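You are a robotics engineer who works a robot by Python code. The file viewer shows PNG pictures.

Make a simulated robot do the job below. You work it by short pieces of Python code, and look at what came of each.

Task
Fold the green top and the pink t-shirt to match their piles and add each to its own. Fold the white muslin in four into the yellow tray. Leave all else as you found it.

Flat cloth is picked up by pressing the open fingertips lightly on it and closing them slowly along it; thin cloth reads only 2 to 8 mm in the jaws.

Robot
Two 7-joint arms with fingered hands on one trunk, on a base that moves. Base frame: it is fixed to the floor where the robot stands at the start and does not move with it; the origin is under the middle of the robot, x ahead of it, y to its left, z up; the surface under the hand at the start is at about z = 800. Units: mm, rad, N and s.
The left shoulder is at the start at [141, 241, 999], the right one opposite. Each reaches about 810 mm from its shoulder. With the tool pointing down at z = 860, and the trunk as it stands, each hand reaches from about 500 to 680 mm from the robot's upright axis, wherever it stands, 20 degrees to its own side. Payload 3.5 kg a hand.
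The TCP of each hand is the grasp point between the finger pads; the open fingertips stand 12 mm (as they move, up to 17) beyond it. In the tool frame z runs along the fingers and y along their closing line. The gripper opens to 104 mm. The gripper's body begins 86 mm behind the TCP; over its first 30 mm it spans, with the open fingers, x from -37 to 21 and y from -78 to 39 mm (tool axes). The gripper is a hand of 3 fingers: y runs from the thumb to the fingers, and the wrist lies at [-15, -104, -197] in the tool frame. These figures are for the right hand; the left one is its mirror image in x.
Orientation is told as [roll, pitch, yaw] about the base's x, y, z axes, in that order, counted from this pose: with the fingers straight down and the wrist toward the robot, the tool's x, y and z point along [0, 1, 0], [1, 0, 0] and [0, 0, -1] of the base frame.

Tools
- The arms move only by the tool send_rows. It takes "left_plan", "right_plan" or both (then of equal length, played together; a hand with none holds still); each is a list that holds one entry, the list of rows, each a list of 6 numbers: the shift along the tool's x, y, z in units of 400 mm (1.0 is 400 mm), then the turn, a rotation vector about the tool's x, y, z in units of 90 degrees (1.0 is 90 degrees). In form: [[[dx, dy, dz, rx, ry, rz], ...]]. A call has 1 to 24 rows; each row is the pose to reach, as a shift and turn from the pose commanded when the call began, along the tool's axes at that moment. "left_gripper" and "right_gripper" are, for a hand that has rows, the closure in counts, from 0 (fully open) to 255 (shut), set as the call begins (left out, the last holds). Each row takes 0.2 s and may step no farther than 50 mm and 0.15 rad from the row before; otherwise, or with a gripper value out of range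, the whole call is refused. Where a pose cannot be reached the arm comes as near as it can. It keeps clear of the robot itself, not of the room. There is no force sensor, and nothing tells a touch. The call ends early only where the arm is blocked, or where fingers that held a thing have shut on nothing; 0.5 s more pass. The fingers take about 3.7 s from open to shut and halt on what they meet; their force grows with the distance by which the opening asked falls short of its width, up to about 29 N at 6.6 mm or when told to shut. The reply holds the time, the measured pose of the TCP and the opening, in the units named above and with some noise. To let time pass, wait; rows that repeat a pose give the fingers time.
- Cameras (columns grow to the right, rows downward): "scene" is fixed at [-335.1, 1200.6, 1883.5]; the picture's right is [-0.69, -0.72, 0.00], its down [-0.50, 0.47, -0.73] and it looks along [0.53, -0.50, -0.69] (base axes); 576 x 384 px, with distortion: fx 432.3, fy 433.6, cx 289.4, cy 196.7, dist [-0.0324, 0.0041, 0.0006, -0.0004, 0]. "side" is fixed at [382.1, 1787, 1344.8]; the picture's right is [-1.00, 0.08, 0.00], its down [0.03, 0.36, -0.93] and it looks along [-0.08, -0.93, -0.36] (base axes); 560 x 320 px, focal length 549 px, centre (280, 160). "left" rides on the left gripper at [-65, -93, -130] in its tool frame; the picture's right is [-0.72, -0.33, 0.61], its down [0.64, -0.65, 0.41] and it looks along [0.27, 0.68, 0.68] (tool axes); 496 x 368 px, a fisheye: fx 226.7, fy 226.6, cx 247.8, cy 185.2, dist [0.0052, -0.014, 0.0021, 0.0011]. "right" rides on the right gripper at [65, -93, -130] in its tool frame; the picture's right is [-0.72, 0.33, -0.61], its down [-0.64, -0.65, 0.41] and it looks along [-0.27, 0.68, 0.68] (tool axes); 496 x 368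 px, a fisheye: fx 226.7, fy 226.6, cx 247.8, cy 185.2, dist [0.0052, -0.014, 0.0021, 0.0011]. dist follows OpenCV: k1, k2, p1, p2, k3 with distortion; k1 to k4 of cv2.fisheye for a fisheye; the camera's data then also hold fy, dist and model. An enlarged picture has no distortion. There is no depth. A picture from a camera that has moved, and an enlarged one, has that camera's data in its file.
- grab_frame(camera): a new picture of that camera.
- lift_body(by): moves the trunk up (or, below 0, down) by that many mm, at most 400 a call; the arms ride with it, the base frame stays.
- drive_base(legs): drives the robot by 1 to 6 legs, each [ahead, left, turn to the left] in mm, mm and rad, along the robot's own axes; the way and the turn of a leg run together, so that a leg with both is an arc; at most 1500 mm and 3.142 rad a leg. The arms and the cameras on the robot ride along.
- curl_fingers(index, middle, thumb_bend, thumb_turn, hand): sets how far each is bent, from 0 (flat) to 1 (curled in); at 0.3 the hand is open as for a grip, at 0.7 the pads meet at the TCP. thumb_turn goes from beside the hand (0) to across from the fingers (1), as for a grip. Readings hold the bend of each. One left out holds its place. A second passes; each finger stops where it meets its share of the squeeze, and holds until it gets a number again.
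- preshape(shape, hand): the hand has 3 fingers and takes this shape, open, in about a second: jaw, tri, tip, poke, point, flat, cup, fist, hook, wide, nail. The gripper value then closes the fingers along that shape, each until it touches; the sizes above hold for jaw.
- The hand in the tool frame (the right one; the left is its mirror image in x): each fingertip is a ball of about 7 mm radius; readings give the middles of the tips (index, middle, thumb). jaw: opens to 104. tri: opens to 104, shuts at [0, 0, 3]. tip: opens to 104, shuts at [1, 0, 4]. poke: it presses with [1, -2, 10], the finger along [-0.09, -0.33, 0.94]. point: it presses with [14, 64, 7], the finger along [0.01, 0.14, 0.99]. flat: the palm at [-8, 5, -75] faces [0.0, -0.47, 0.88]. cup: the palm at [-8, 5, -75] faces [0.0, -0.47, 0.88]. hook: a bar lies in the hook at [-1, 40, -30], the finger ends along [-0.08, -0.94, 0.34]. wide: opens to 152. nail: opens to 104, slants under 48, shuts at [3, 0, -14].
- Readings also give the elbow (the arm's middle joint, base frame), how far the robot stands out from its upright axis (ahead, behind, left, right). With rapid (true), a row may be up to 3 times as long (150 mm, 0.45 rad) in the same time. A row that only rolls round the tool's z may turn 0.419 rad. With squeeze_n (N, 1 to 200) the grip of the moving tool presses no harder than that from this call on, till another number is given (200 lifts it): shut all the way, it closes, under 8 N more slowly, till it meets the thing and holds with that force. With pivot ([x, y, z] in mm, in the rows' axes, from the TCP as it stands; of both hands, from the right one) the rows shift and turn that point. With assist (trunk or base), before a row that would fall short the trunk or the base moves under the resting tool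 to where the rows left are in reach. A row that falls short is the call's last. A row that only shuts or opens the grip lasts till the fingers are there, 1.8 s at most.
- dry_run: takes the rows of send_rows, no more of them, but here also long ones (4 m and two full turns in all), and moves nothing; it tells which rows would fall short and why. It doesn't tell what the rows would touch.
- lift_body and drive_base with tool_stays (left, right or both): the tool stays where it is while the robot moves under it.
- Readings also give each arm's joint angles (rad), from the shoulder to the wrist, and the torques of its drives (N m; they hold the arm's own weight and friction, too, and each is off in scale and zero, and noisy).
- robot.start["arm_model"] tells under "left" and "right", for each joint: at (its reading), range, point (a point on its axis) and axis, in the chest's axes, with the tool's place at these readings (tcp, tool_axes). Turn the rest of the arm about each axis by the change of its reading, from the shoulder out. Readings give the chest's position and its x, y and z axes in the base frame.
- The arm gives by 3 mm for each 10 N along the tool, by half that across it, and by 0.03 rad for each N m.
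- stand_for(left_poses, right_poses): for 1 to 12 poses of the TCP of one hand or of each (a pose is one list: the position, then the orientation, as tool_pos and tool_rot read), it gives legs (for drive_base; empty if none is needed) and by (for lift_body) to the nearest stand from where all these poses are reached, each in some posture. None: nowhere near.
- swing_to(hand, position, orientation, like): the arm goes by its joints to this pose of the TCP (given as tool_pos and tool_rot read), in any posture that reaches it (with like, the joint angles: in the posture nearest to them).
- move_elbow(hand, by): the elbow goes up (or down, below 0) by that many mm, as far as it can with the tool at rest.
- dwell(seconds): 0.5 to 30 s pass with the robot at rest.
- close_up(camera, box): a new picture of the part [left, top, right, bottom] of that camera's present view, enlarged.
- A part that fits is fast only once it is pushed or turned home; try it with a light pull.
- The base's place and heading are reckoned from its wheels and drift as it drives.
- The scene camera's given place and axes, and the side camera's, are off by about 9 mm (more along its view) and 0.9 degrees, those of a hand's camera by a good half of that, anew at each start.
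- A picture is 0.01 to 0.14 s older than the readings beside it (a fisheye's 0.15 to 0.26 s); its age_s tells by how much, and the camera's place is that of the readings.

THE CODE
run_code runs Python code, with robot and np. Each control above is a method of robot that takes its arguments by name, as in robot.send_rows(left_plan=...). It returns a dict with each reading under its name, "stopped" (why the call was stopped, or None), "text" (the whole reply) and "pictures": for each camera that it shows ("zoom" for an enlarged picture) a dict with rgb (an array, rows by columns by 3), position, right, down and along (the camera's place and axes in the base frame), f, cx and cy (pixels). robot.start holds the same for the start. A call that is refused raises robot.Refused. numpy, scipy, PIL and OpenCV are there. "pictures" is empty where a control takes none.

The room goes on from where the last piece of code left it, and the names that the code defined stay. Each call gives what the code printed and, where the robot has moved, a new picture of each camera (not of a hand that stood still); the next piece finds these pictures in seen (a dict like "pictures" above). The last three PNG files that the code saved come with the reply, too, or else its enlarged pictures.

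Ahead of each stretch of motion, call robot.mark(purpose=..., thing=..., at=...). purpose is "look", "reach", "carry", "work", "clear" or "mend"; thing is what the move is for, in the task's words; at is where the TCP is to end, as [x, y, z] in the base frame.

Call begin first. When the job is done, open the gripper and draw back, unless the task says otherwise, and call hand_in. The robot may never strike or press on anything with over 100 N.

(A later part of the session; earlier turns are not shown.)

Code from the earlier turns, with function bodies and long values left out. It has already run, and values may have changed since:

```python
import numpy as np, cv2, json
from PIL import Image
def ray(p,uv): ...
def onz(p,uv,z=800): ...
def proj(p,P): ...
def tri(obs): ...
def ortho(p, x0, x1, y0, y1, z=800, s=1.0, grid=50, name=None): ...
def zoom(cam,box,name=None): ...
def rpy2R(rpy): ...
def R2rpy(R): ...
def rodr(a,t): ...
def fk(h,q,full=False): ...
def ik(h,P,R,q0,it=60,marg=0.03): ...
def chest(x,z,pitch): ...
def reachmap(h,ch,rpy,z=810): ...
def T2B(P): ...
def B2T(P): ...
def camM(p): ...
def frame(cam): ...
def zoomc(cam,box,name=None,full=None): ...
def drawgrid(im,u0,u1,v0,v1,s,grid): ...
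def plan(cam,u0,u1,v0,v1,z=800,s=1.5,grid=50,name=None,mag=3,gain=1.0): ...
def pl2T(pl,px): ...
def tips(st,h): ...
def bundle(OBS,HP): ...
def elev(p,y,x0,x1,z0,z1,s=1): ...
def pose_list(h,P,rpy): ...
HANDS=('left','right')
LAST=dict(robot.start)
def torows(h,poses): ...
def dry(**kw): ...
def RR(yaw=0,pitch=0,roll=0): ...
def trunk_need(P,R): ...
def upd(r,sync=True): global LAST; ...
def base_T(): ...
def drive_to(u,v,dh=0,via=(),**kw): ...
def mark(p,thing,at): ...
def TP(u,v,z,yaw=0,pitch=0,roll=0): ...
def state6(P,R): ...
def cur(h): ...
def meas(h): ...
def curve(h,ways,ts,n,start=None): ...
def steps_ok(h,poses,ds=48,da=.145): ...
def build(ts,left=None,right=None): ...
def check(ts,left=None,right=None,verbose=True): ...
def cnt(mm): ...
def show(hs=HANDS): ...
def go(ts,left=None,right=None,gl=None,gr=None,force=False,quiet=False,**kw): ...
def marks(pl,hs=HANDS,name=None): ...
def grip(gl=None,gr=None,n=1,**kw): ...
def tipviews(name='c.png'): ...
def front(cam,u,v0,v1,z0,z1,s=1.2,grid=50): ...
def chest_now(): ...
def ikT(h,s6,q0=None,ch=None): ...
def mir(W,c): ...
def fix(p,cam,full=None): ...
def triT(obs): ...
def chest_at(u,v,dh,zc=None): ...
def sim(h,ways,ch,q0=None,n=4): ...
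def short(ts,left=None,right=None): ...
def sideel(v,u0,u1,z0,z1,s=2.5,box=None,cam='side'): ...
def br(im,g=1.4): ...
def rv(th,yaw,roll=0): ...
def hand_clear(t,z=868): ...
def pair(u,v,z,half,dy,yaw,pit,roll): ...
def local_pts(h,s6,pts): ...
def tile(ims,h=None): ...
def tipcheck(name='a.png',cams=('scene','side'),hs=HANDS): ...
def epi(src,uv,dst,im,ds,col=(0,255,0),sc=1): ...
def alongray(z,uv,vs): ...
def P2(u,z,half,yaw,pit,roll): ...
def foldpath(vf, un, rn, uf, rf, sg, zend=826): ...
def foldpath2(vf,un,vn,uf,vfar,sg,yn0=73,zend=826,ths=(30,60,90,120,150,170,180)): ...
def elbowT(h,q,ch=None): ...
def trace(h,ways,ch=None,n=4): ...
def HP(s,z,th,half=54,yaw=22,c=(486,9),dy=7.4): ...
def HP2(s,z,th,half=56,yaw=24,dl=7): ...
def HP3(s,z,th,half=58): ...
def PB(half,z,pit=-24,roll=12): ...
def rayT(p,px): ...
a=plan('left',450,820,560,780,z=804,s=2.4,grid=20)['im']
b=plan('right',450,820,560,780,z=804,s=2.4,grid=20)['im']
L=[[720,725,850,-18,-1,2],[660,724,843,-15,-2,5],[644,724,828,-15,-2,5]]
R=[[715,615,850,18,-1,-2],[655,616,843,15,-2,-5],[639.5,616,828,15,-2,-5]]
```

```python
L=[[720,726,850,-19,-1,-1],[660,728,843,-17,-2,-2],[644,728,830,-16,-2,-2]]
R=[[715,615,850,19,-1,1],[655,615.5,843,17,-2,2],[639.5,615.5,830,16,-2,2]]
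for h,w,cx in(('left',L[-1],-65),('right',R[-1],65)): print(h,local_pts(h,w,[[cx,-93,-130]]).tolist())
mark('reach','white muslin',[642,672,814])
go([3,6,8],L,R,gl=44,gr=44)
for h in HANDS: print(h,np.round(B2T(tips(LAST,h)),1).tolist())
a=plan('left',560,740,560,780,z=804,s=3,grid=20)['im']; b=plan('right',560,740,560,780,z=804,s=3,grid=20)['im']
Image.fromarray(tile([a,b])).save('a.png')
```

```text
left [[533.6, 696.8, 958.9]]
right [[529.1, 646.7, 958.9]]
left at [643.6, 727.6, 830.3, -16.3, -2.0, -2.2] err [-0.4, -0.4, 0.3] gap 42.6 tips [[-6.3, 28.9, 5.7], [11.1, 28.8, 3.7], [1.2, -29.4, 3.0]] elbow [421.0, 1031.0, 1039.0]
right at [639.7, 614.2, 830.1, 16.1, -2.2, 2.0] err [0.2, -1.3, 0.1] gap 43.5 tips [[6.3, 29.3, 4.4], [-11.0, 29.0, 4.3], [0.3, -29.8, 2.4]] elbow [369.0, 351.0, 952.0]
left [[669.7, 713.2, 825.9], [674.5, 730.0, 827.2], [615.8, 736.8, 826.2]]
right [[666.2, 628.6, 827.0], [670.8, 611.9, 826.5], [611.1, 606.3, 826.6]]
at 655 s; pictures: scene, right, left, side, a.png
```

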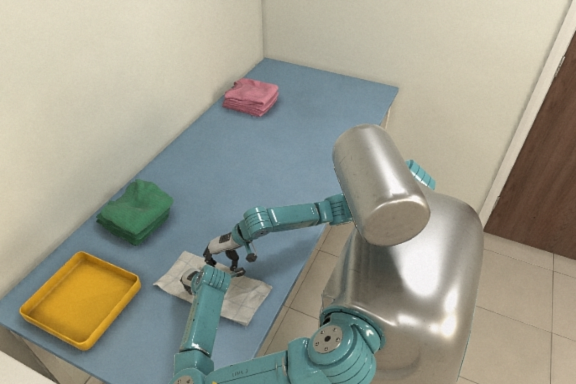

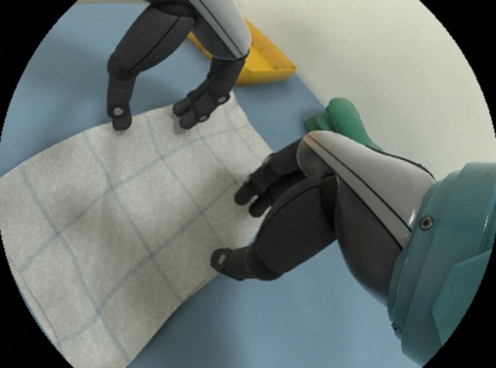

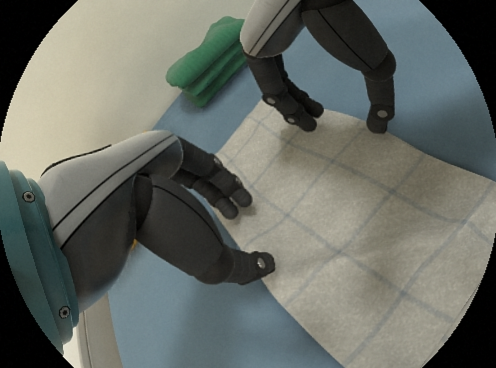

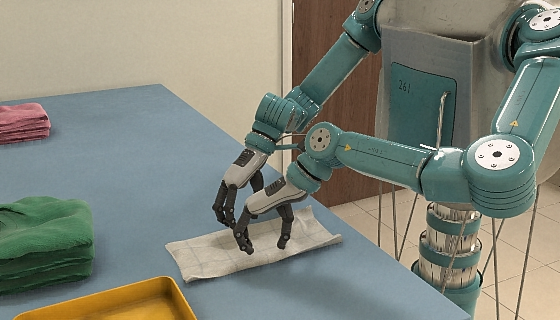

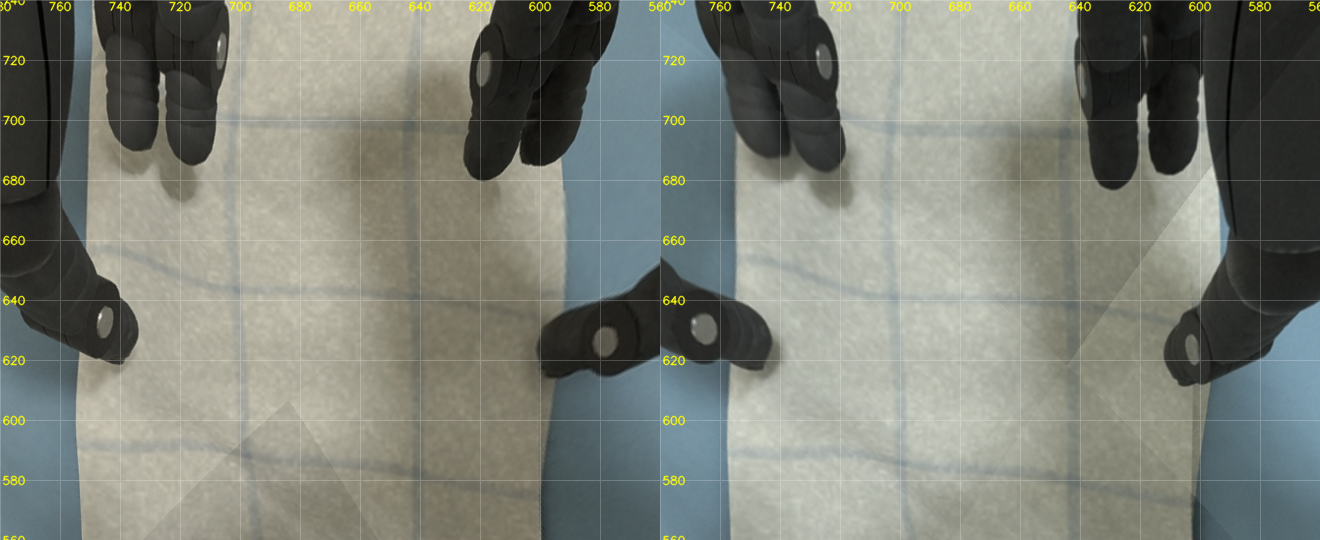

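```python
go([3],[[644,727.5,811.8,-16,-1.8,-2]],[[638.5,618,811.8,16,-1.8,2]])
go([5,10],[[644,726,811.4,-18,-2.2,-1.5],[644,725,811.0,-19,-2.5,-1]],[[638.5,619.5,811.4,18,-2.2,1.5],[638.5,620,811.0,19,-2.5,1]],gl=0,gr=0)
tipviews('c.png')
zoom('side',[170,190,350,293],'a.png')
```

```text
left at [643.4, 726.8, 813.6, -16.3, -2.0, -2.2] err [-0.6, -0.7, 1.8] gap 42.6 tips [[-6.3, 28.9, 5.7], [11.1, 28.8, 3.7], [1.2, -29.4, 3.0]] elbow [418.0, 1028.0, 1031.0]
right at [639.1, 617.3, 814.0, 16.2, -2.1, 2.0] err [0.6, -0.7, 2.2] gap 43.9 tips [[6.3, 29.3, 4.4], [-11.0, 29.0, 4.3], [-0.8, -30.0, 3.2]] elbow [365.0, 354.0, 948.0]
left at [643.1, 723.8, 813.1, -19.1, -2.7, -1.0] err [-0.9, -1.2, 2.1] gap 0.0 tips [[-7.3, 2.3, 3.5], [9.7, 0.4, 3.3], [1.0, -8.5, 2.2]] elbow [419.0, 1028.0, 1032.0]
right at [639.4, 619.6, 813.9, 19.1, -2.7, 0.9] err [0.9, -0.4, 2.9] gap 0.0 tips [[5.9, -2.1, 3.4], [-12.2, -0.4, 3.8], [-0.8, -3.9, 2.5]] elbow [366.0, 352.0, 949.0]
at 659 s; pictures: scene, right, left, side, c.png, a.png
```

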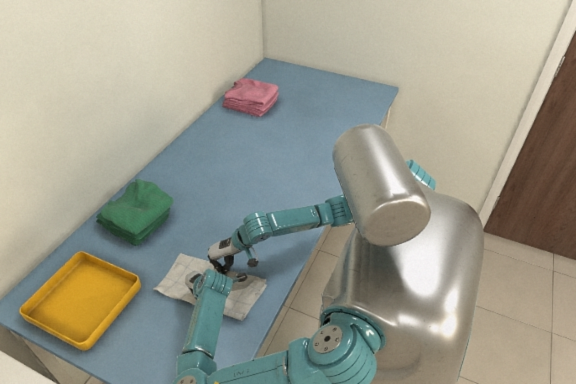

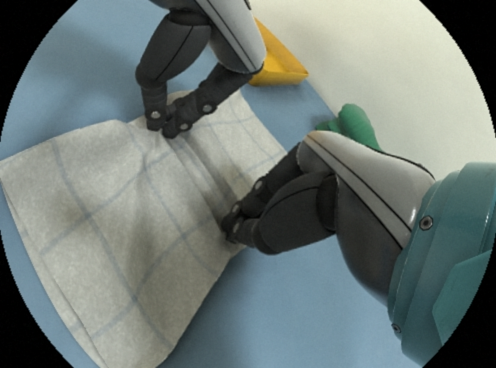

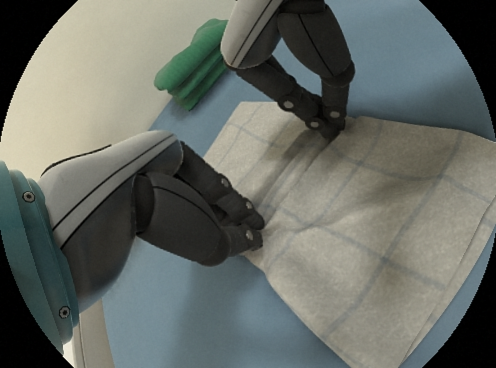

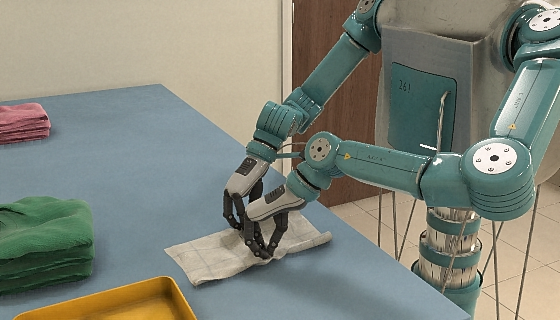

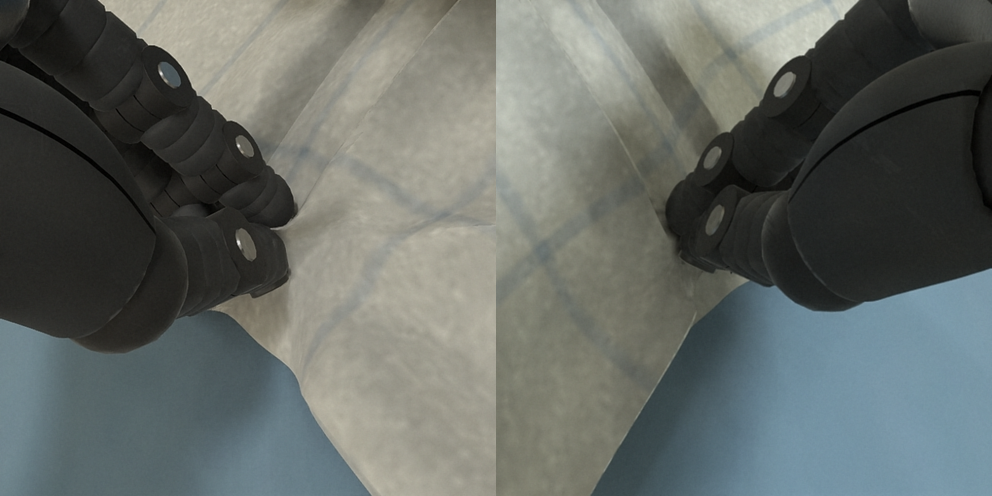

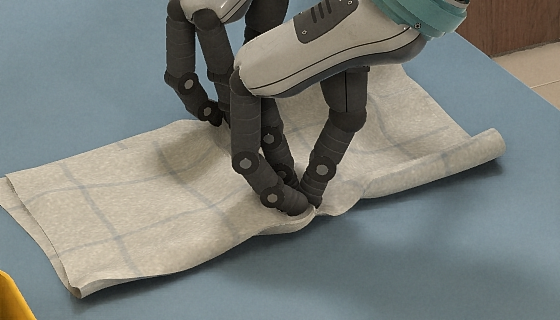

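```python
mark('work','white muslin',[641,672,1005])
go([2,5],[[644,725,820,-19,-2.5,-1],[644,725,848,-19,-2.5,-1]],[[638.5,620,820,19,-2.5,1],[638.5,620,848,19,-2.5,1]])
tipviews('c.png')
zoom('side',[170,180,350,283],'a.png')
```

```text
left at [643.5, 724.8, 849.0, -19.0, -2.7, -1.0] err [-0.5, -0.2, 1.0] gap 0.0 tips [[-5.7, 2.1, 4.0], [9.0, -0.4, 2.9], [1.3, -9.7, 1.6]] elbow [425.0, 1034.0, 1049.0]
right at [638.4, 618.7, 847.8, 19.0, -2.5, 0.9] err [-0.1, -1.3, -0.2] gap 0.0 tips [[5.9, -2.1, 3.4], [-12.2, -0.4, 3.8], [-2.0, -3.5, 2.4]] elbow [376.0, 352.0, 958.0]
at 661 s; pictures: scene, right, left, side, c.png, a.png
```

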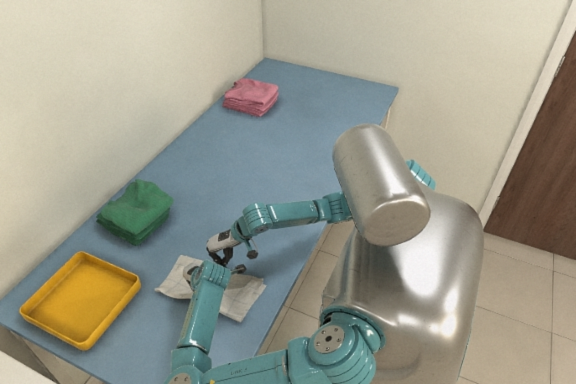

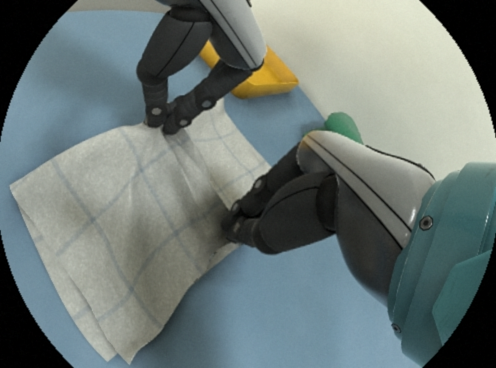

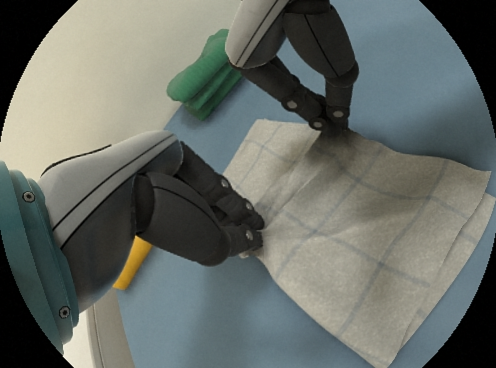

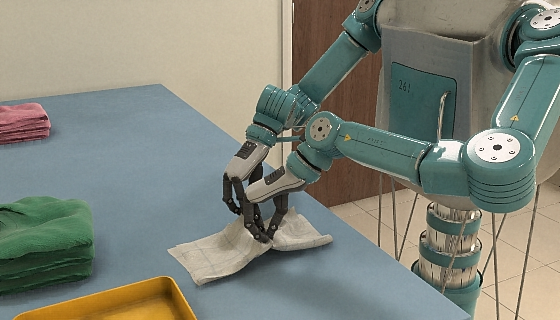

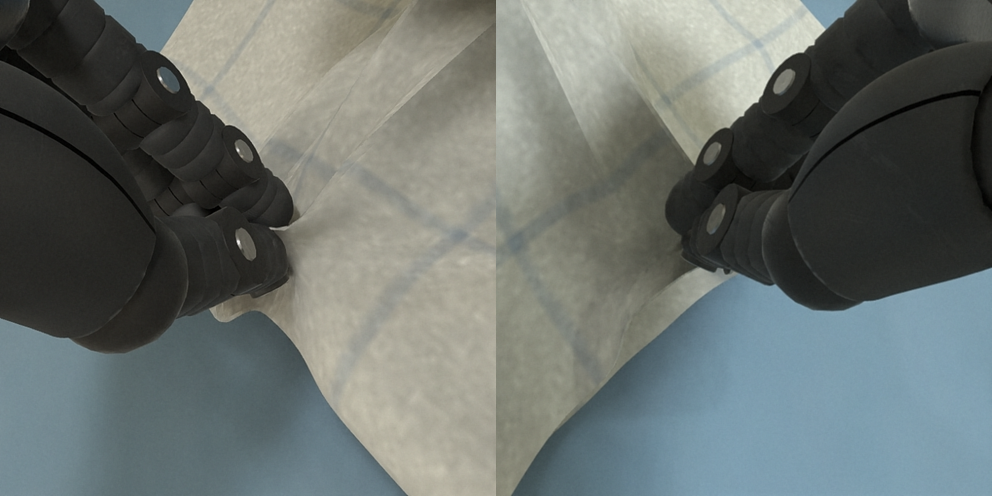

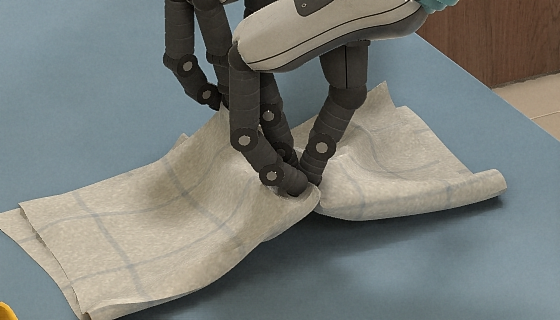

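```python
zoom('right',[120,200,280,368],'a.png'); zoom('scene',[150,235,270,325],'b.png'); zoom('left',[240,80,496,270],'c.png')
```

```text
at 661 s; pictures: a.png, b.png, c.png
```

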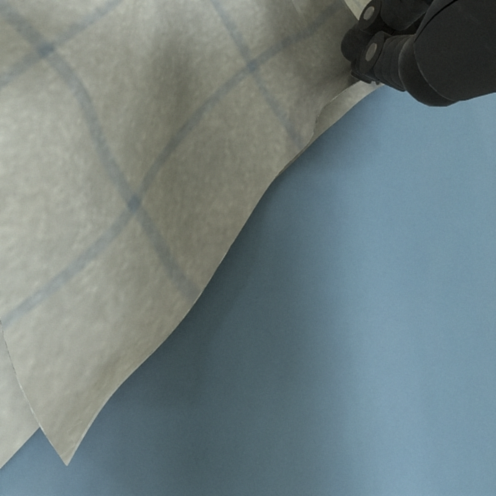

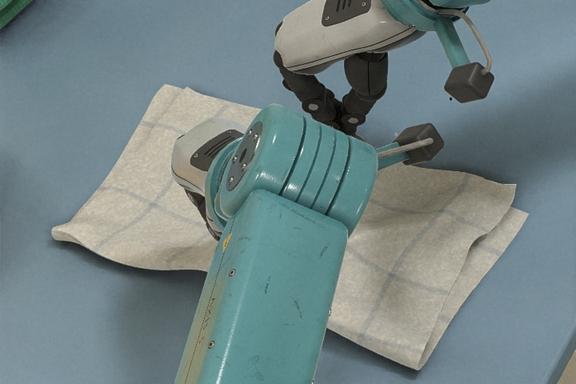

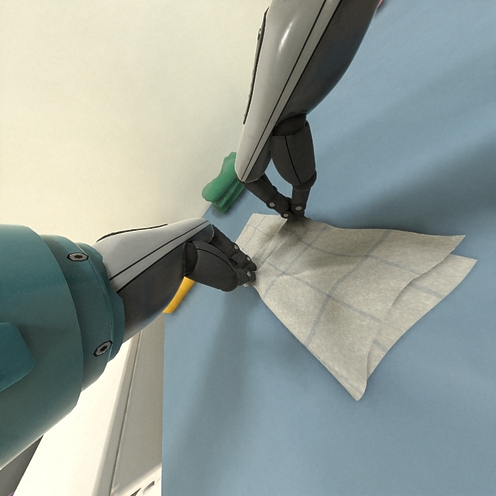

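```python
go([5],[[644,725,890,-19,-2.5,-1]],[[638.5,620,890,19,-2.5,1]])
tipviews('c.png')
zoom('side',[170,165,350,268],'a.png')
zoom('scene',[150,225,270,325],'b.png')
```

```text
left at [643.3, 724.6, 890.4, -19.0, -2.6, -1.0] err [-0.7, -0.4, 0.4] gap 0.0 tips [[-5.7, 2.1, 4.0], [9.0, -0.4, 2.9], [1.3, -9.7, 1.6]] elbow [433.0, 1036.0, 1066.0]
right at [639.1, 619.1, 890.2, 19.0, -2.5, 0.9] err [0.6, -0.9, 0.2] gap 0.0 tips [[5.9, -2.1, 3.4], [-12.2, -0.4, 3.8], [-2.0, -3.5, 2.4]] elbow [393.0, 353.0, 973.0]
at 662 s; pictures: scene, right, left, side, c.png, a.png, b.png
```

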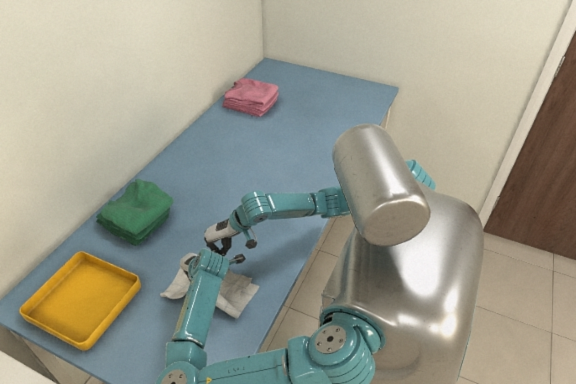

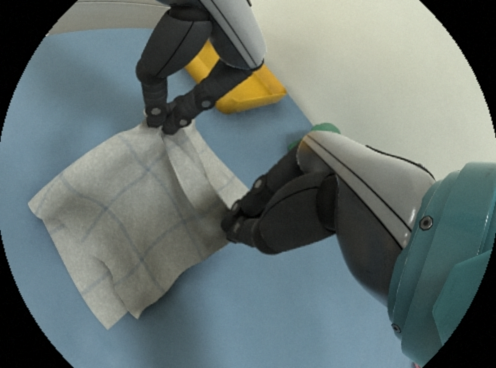

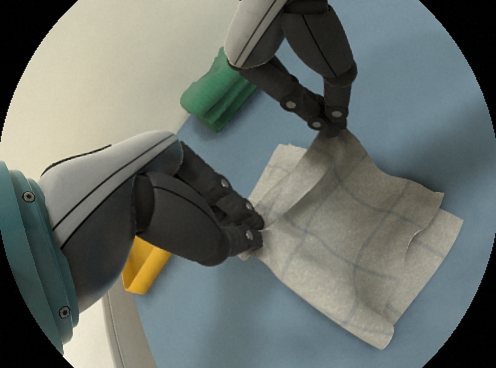

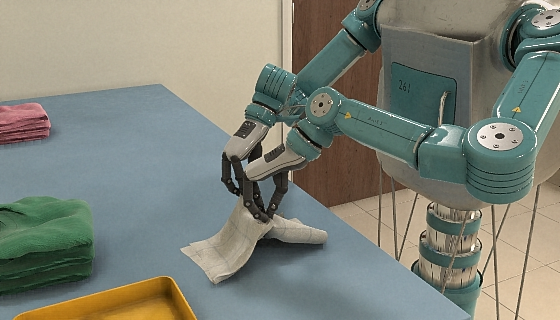

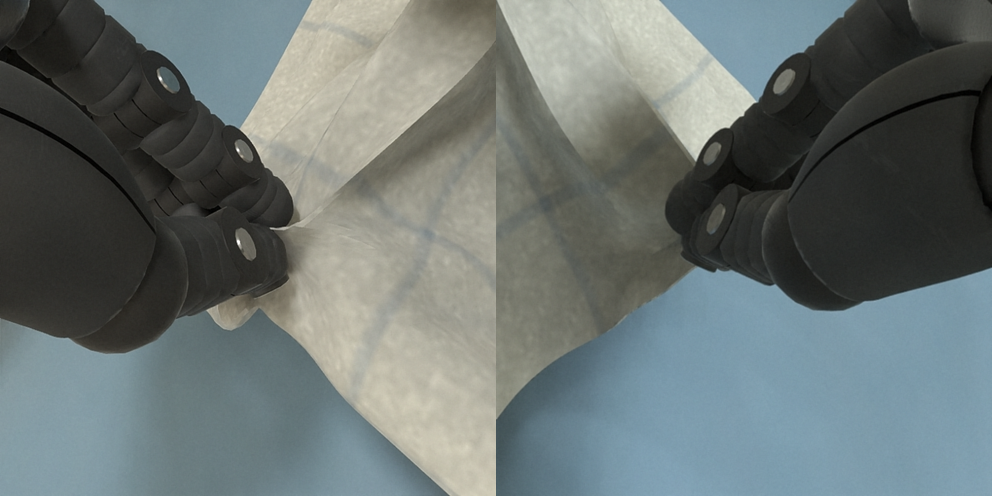

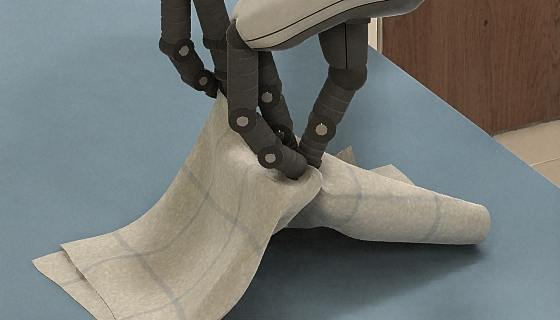

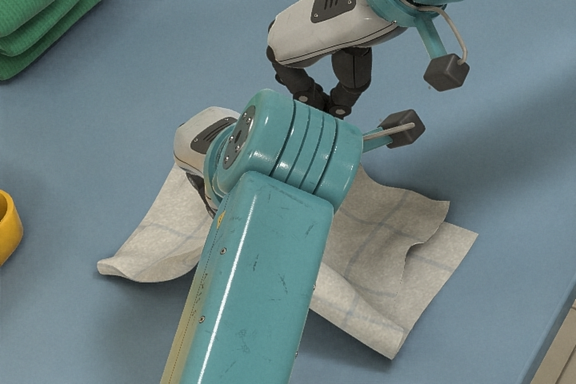

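```python
a=plan('left',450,820,540,780,z=803,s=2,grid=20)['im']; b=plan('right',450,820,540,780,z=803,s=2,grid=20)['im']; c=plan('scene',450,820,540,780,z=803,s=2,grid=20,mag=6)['im']
Image.fromarray(tile([a,b,c])).save('a.png')
p=zoom('side',[235,205,315,255]); Image.fromarray(np.clip(p['rgb']*1.5,0,255).astype(np.uint8)).resize((1120,int(1120*p['rgb'].shape[0]/p['rgb'].shape[1]))).save('b.png')
p=zoom('right',[130,210,250,330]); q=zoom('left',[290,100,430,240]); Image.fromarray(np.clip(np.hstack([p['rgb'],q['rgb']])*1.4,0,255).astype(np.uint8)).save('c.png')
```

```text
at 662 s; pictures: a.png, b.png, c.png
```

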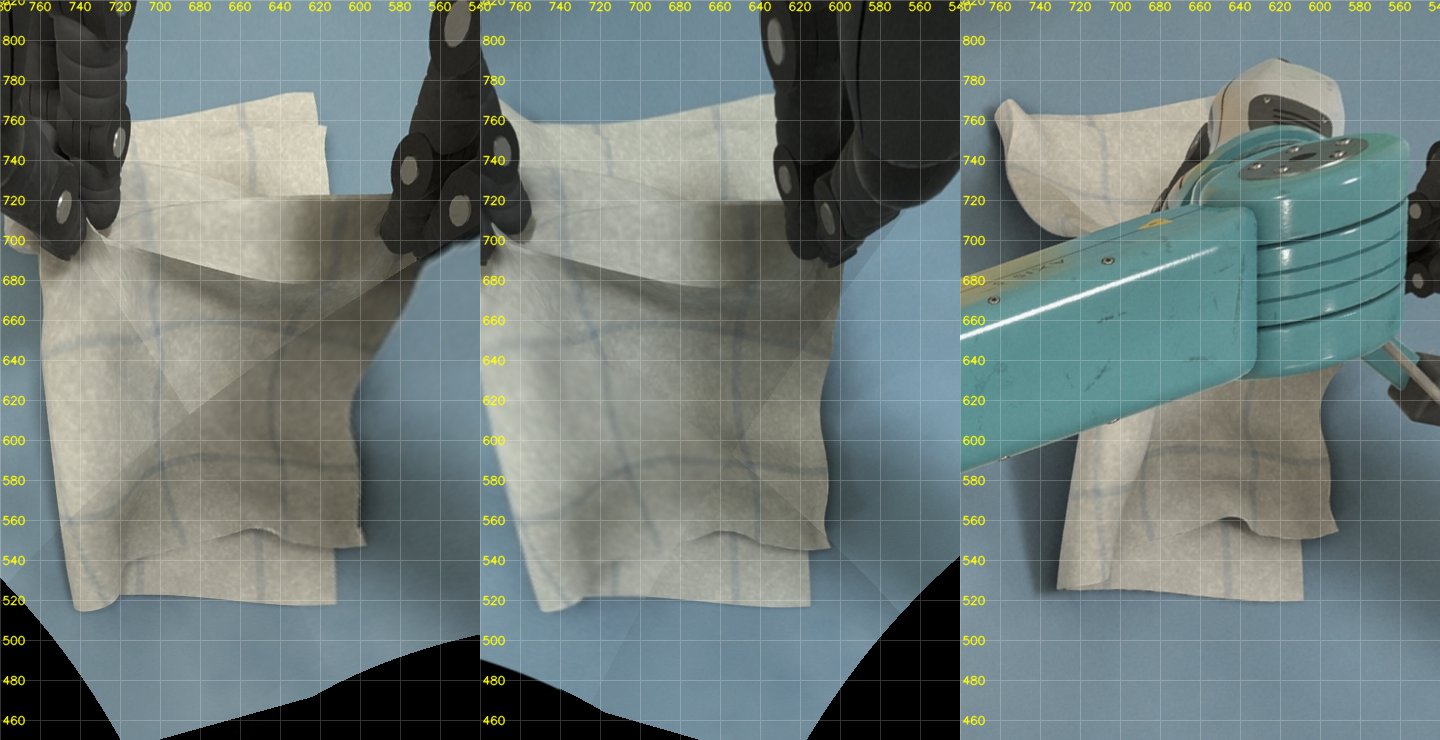

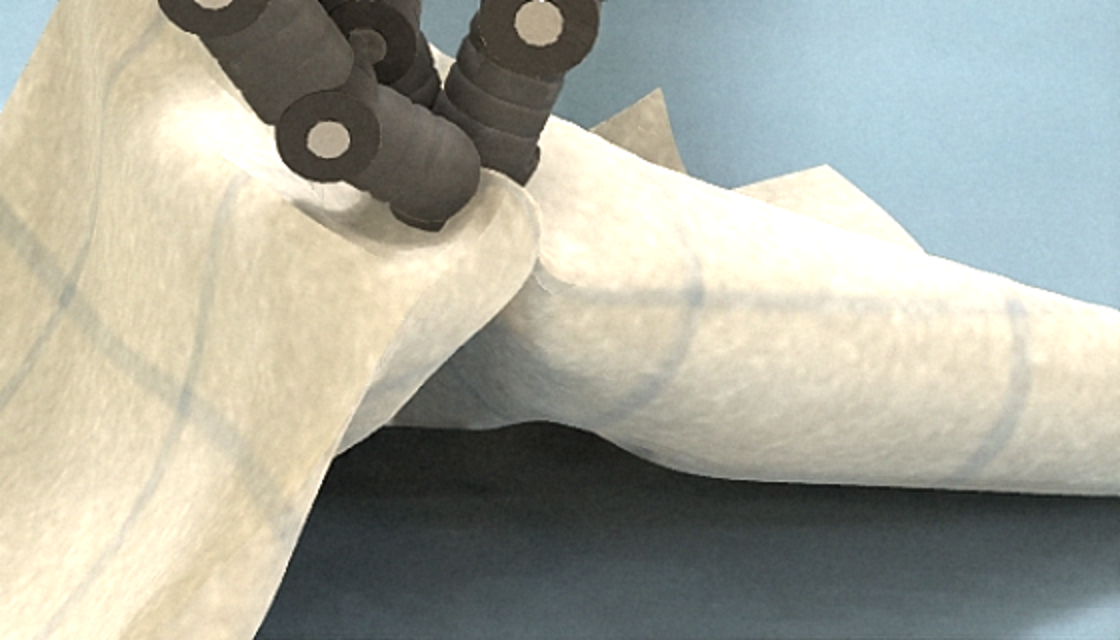

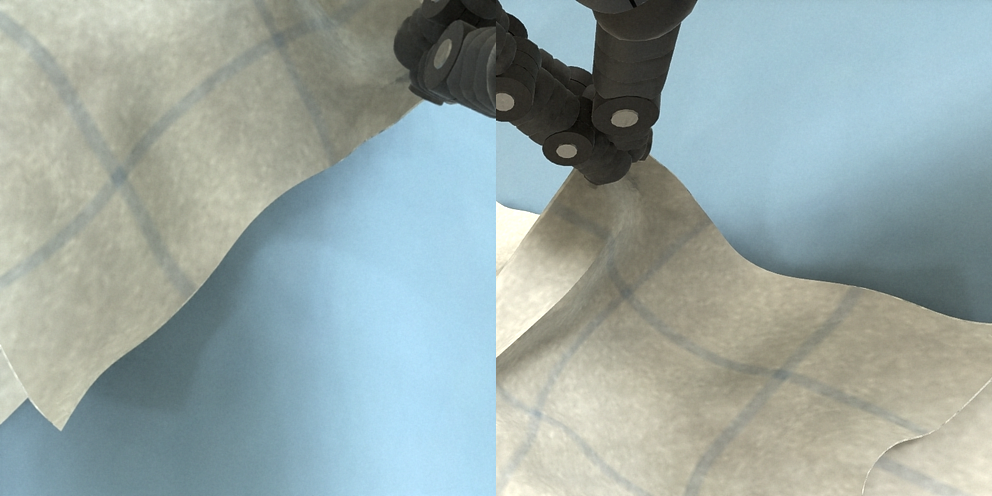

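```python
full=frame('side'); pf=fix(full,'side')
for px in [(400,425),(470,427),(540,420),(620,440),(700,475)]:
    q=(235+px[0]/14,205+px[1]/14)
    d=ray(pf,q) if not isinstance(ray(pf,q),tuple) else ray(pf,q)[1]
    o=B2T(pf['position']); e=B2T(np.array(pf['position'])+1000*np.array(d).ravel())-o
    print(px,[np.round(o+e*(v-o[1])/e[1]).tolist() for v in (620,660,700,740)])
```

```text
(400, 425) [[601.0, 620.0, 787.0], [619.0, 660.0, 812.0], [638.0, 700.0, 836.0], [656.0, 740.0, 861.0]]
(470, 427) [[589.0, 620.0, 784.0], [608.0, 660.0, 809.0], [627.0, 700.0, 834.0], [646.0, 740.0, 858.0]]
(540, 420) [[578.0, 620.0, 782.0], [597.0, 660.0, 807.0], [617.0, 700.0, 832.0], [636.0, 740.0, 857.0]]
(620, 440) [[565.0, 620.0, 775.0], [585.0, 660.0, 800.0], [605.0, 700.0, 826.0], [625.0, 740.0, 851.0]]
(700, 475) [[551.0, 620.0, 766.0], [572.0, 660.0, 791.0], [592.0, 700.0, 817.0], [613.0, 740.0, 843.0]]
at 662 s; pictures: none, as the robot has not moved
```

```python
R1=[[639,620,872,19,-2.5,1],[639,621,854,19,-2.5,1]]
L1=[[644,725,882,-19,-2.5,-1],[644,722,874,-19,-2.5,-1]]
R2=[[639,605,858,22,-3,2],[634,565,866,50,-18,2],[630,548,856,78,-36,0]]
print(sim('right',R1+R2+[[636,612,832,80,-45,0]],chest_now()))
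trace('right',[R2[-1],[636,612,832,80,-45,0]])
mark('mend','white muslin',R2[-1][:3])
go([2,4],L1,R1,quiet=True)
grip(None,34)
tipviews('c.png')
a=plan('left',450,820,540,780,z=803,s=2,grid=20)['im']; b=plan('right',450,820,540,780,z=803,s=2,grid=20)['im']
Image.fromarray(tile([a,b])).save('a.png')
```

```text
['ok(j4 1.85 m6 0.56)', 'ok(j4 1.82 m6 0.61)', 'ok(j4 1.85 m4 0.66)', 'ok(j4 1.85 m4 0.66)', 'ok(j4 1.41 m5 0.80)', 'ok(j4 1.19 m5 0.72)']
ok [ 0.72  0.67 -0.73  1.41  2.09 -0.95 -1.42] elbow [342. 253. 987.] wrist [603. 349. 954.]
ok [ 0.69  0.44 -0.7   1.19  2.16 -0.99 -1.64] elbow [355. 312. 958.] wrist [614. 399. 898.]
t 664.8 stopped None
right at [639.1, 619.1, 854.0, 19.0, -2.5, 0.9] err [0.1, -1.9, 0.0] gap 33.1 tips [[5.8, 23.8, 5.0], [-11.2, 24.4, 4.4], [0.7, -25.0, 3.2]] elbow [380.0, 351.0, 960.0]
at 666 s; pictures: scene, right, left, side, c.png, a.png
```

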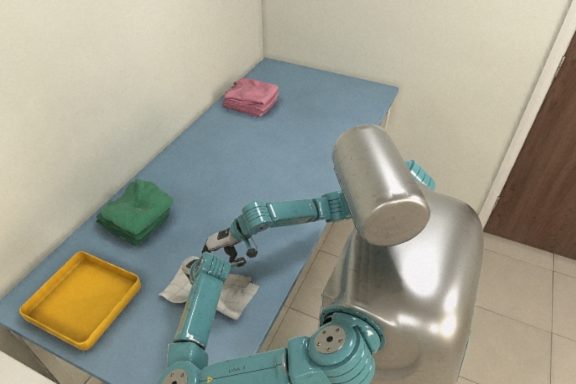

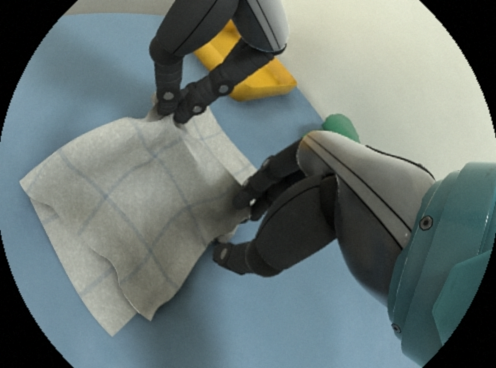

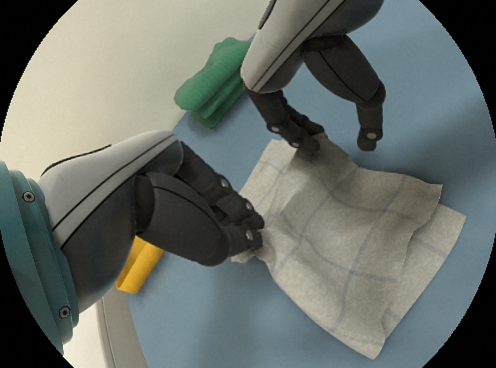

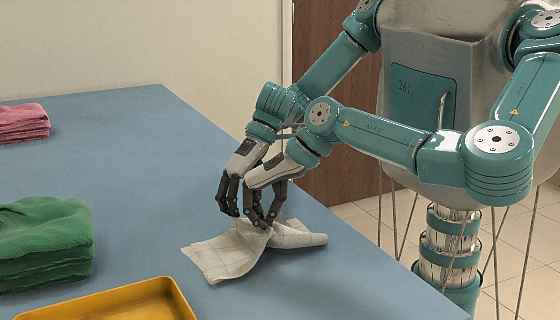

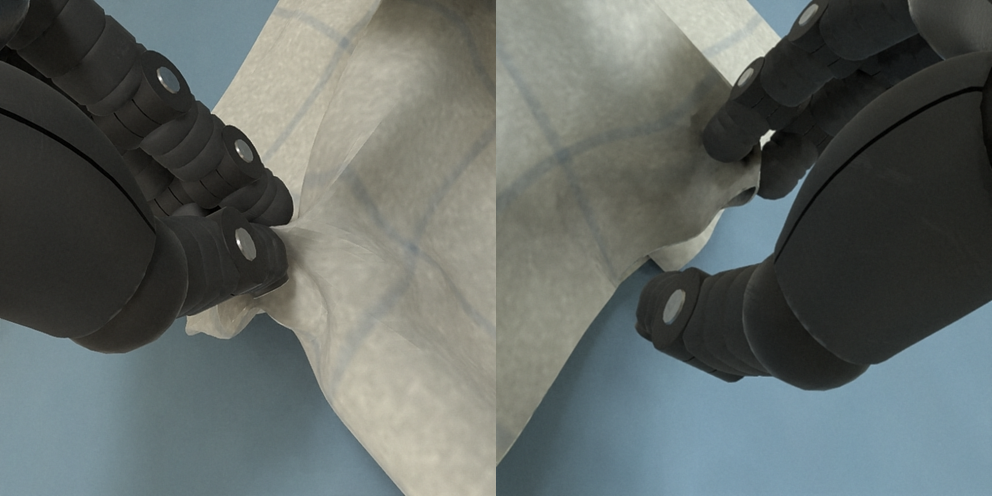

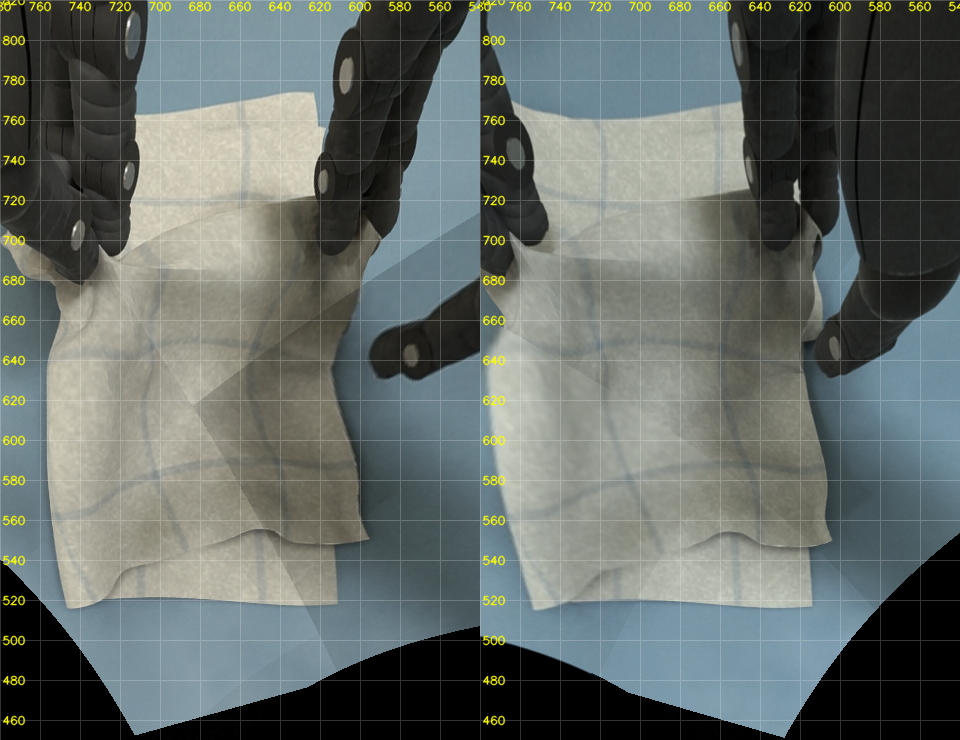

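```python
R2=[[636,614,872,21,-3,2],[632,570,878,50,-16,2],[632,556,856,76,-36,0]]
mark('reach','white muslin',R2[-1][:3])
go([2,6,11],None,R2,gr=46)
zoom('right',[150,60,370,280],'a.png')
a=plan('left',480,800,560,780,z=803,s=2.4,grid=20)['im']; b=plan('right',480,800,560,780,z=803,s=2.4,grid=20)['im']
Image.fromarray(tile([a,b])).save('b.png')
```

```text
right at [632.7, 554.6, 856.7, 75.7, -36.2, 0.1] err [0.7, -1.4, 0.7] gap 43.7 tips [[6.3, 29.8, 3.2], [-10.5, 29.9, 3.6], [0.2, -30.5, 3.5]] elbow [334.0, 265.0, 970.0]
at 669 s; pictures: scene, right, side, a.png, b.png
```

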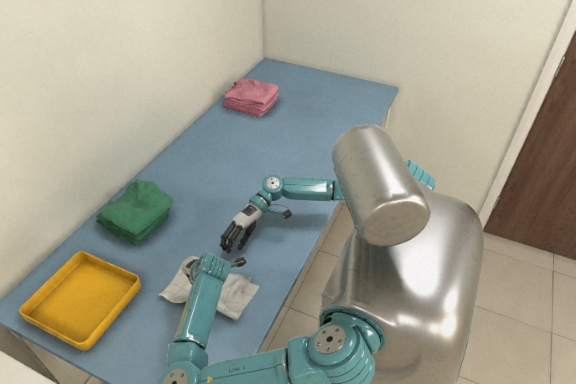

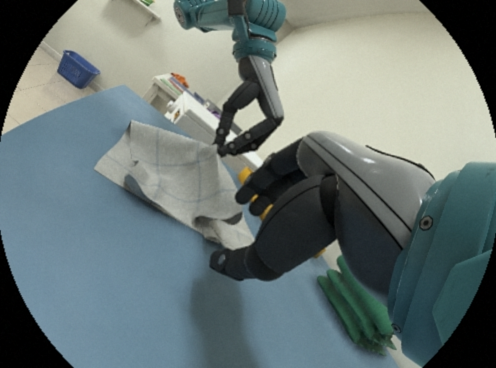

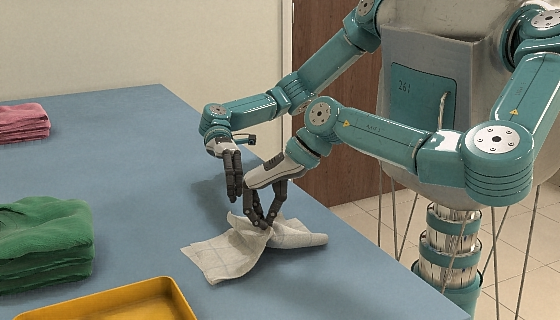

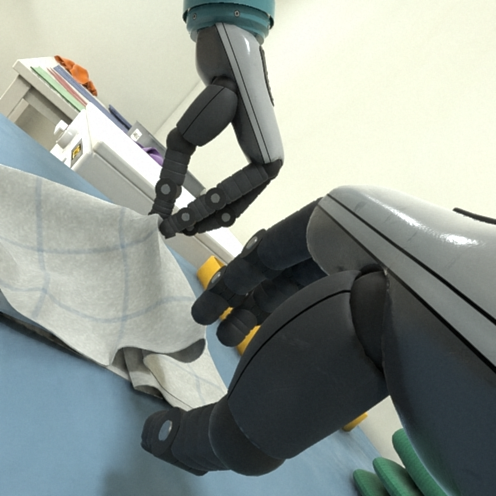

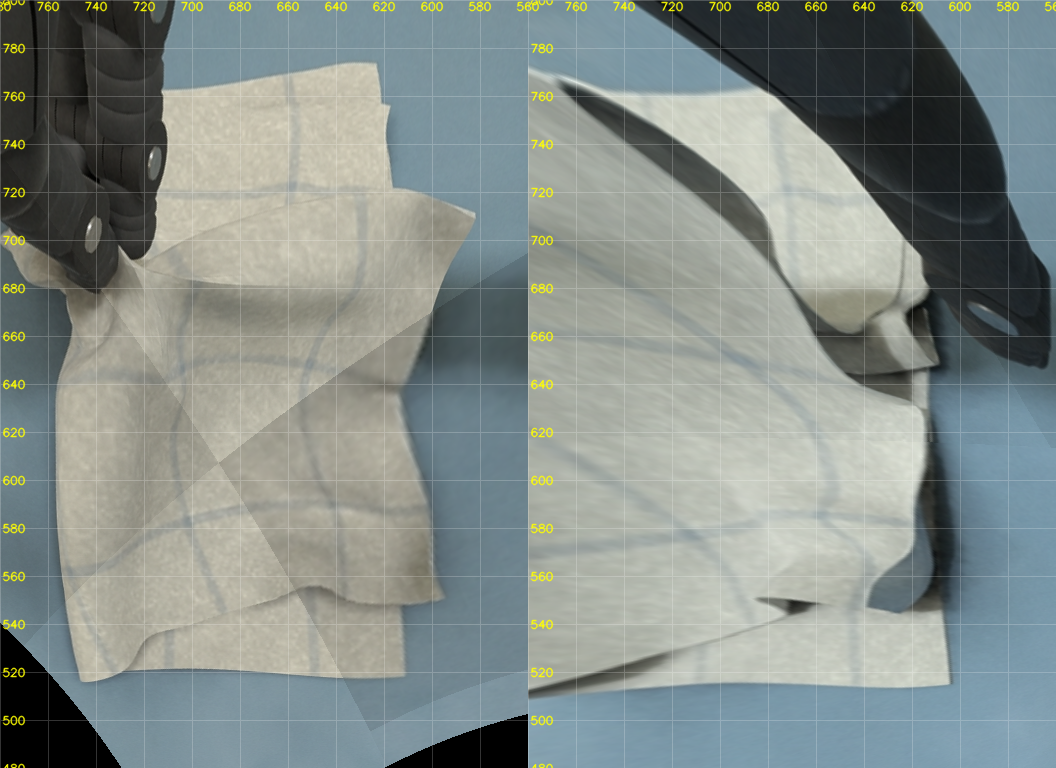

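```python
def elevR(cam,v,u0,u1,z0,z1,s=6,box=None):
    full=frame(cam); pf=fix(full,cam)
    H=int((z1-z0)*s); W=int((u1-u0)*s)
    Z,U=np.meshgrid(z1-(np.arange(H)+.5)/s,u0+(np.arange(W)+.5)/s,indexing='ij')
    P=T2B(np.stack([U.ravel(),np.full(Z.size,float(v)),Z.ravel()],1))
    q=proj(pf,P); a=np.maximum(q.min(0)-4,0); b=np.minimum(q.max(0)+4,np.array(full['rgb'].shape[1::-1]))
    c=(a+b)/2; r=max(b-a)/2
    zp=fix(zoom(cam,[c[0]-r,c[1]-r,c[0]+r,c[1]+r]),cam,full); uv=proj(zp,P).astype(np.float32)
    im=cv2.remap(zp['rgb'],uv[:,0].reshape(H,W),uv[:,1].reshape(H,W),cv2.INTER_CUBIC)
    im=np.clip(im*1.25,0,255).astype(np.uint8)
    for u in range(int(np.ceil(u0/20)*20),int(u1),20):
        x=int((u-u0)*s); cv2.line(im,(x,0),(x,12),(255,255,0),1); cv2.line(im,(x,H-12),(x,H),(255,255,0),1); cv2.putText(im,str(u),(x+2,22),0,.45,(255,0,0),1)
    for z in range(int(np.ceil(z0/10)*10),int(z1),10):
        y=int((z1-z)*s); cv2.line(im,(0,y),(12,y),(255,255,0),1); cv2.putText(im,str(z),(14,y+4),0,.45,(255,0,0),1)
    return im
Image.fromarray(elevR('right',612,590,730,785,875,s=8)).save('a.png')
print(B2T(frame('right')['position']))
```

```text
[531.75084045 423.71440107 906.5       ]
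at 669 s; pictures: a.png
```

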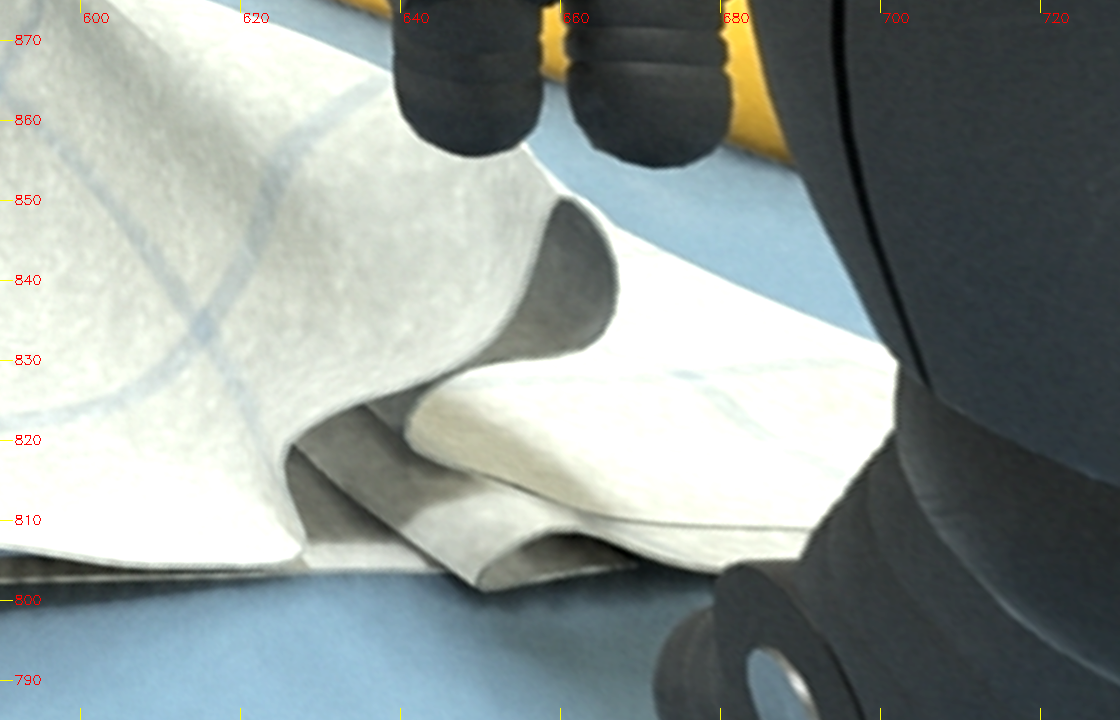

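```python
mark('mend','white muslin',[583,675,830])
L1=[[646,724,850,-19,-2.5,-1],[648,726,830,-19,-2.5,-1]]
R1=[[660,552,864,75,-28,0],[700,565,872,72,-18,0]]
L2=[[648,726,866,-22,-2,0],[612,700,878,-55,-2,0],[585,677,858,-80,-1,0],[583,675,846,-82,-1,0]]
R2=[[728,590,868,70,-10,0],[744,622,850,70,-4,0],[746,634,830,70,-3,0],[746,635,826,70,-3,0]]
print(sim('left',L1+L2+[[583,675,812,-82,-1,0],[512,675,812,-99,-1,0],[447,675,812,-99,-1,0]],chest_now()))
print(sim('right',R1+R2+[[746,635,812,70,-3,0]],chest_now()))
go([2,4],L1,R1,gr=0,quiet=True)
grip(30,None)
go([2,6,10,12],L2,R2,gl=92)
for h in HANDS: print(h,np.round(B2T(tips(LAST,h)),1).tolist())
a=plan('left',480,800,560,780,z=803,s=2.2,grid=20)['im']; b=plan('right',480,800,560,780,z=803,s=2.2,grid=20)['im']; c=plan('scene',480,800,560,780,z=803,s=2.2,grid=20,mag=6)['im']
Image.fromarray(tile([a,b,c])).save('a.png')
zoom('side',[170,180,350,295],'b.png')
```

```text
['ok(j4 1.80 m4 0.71)', 'ok(j4 1.76 m4 0.75)', 'ok(j4 1.82 m4 0.70)', 'ok(j4 1.81 m4 0.70)', 'ok(j4 1.67 m4 0.84)', 'ok(j4 1.64 m4 0.87)', 'ok(j4 1.58 m2 0.88)', 'ok(j4 1.75 m4 0.77)', 'ok(j4 2.00 m4 0.52)']
['ok(j4 1.39 m2 1.01)', 'ok(j4 1.27 m2 0.92)', 'ok(j4 1.09 m2 0.78)', 'ok(j4 0.83 m2 0.60)', 'ok(j4 0.71 m2 0.52)', 'ok(j4 0.69 m2 0.51)', 'ok(j4 0.62 m2 0.48)']
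t 672.0 stopped None
left at [647.6, 725.5, 830.3, -19.0, -2.6, -1.0] err [-0.4, -0.5, 0.3] gap 31.5 tips [[-6.0, 22.0, 4.2], [11.5, 22.7, 4.0], [0.3, -23.4, 3.5]] elbow [423.0, 1031.0, 1042.0]
left at [582.4, 674.4, 846.1, -82.0, -1.0, 0.1] err [-0.6, -0.6, 0.1] gap 92.7 tips [[-5.7, 53.5, 4.2], [11.1, 52.6, 3.5], [-0.3, -54.3, 2.9]] elbow [444.0, 1024.0, 1078.0]
right at [746.6, 633.7, 826.3, 70.1, -3.3, 0.1] err [0.6, -1.3, 0.3] gap 0.0 tips [[6.3, 3.6, 3.2], [-10.7, 2.5, 3.0], [-0.3, -6.1, 1.8]] elbow [464.0, 418.0, 1059.0]
left [[584.3, 620.6, 842.9], [600.8, 623.8, 843.6], [574.6, 728.1, 842.2]]
right [[742.0, 639.4, 823.3], [757.6, 632.5, 823.4], [744.8, 627.9, 824.1]]
at 675 s; pictures: scene, right, left, side, a.png, b.png
```

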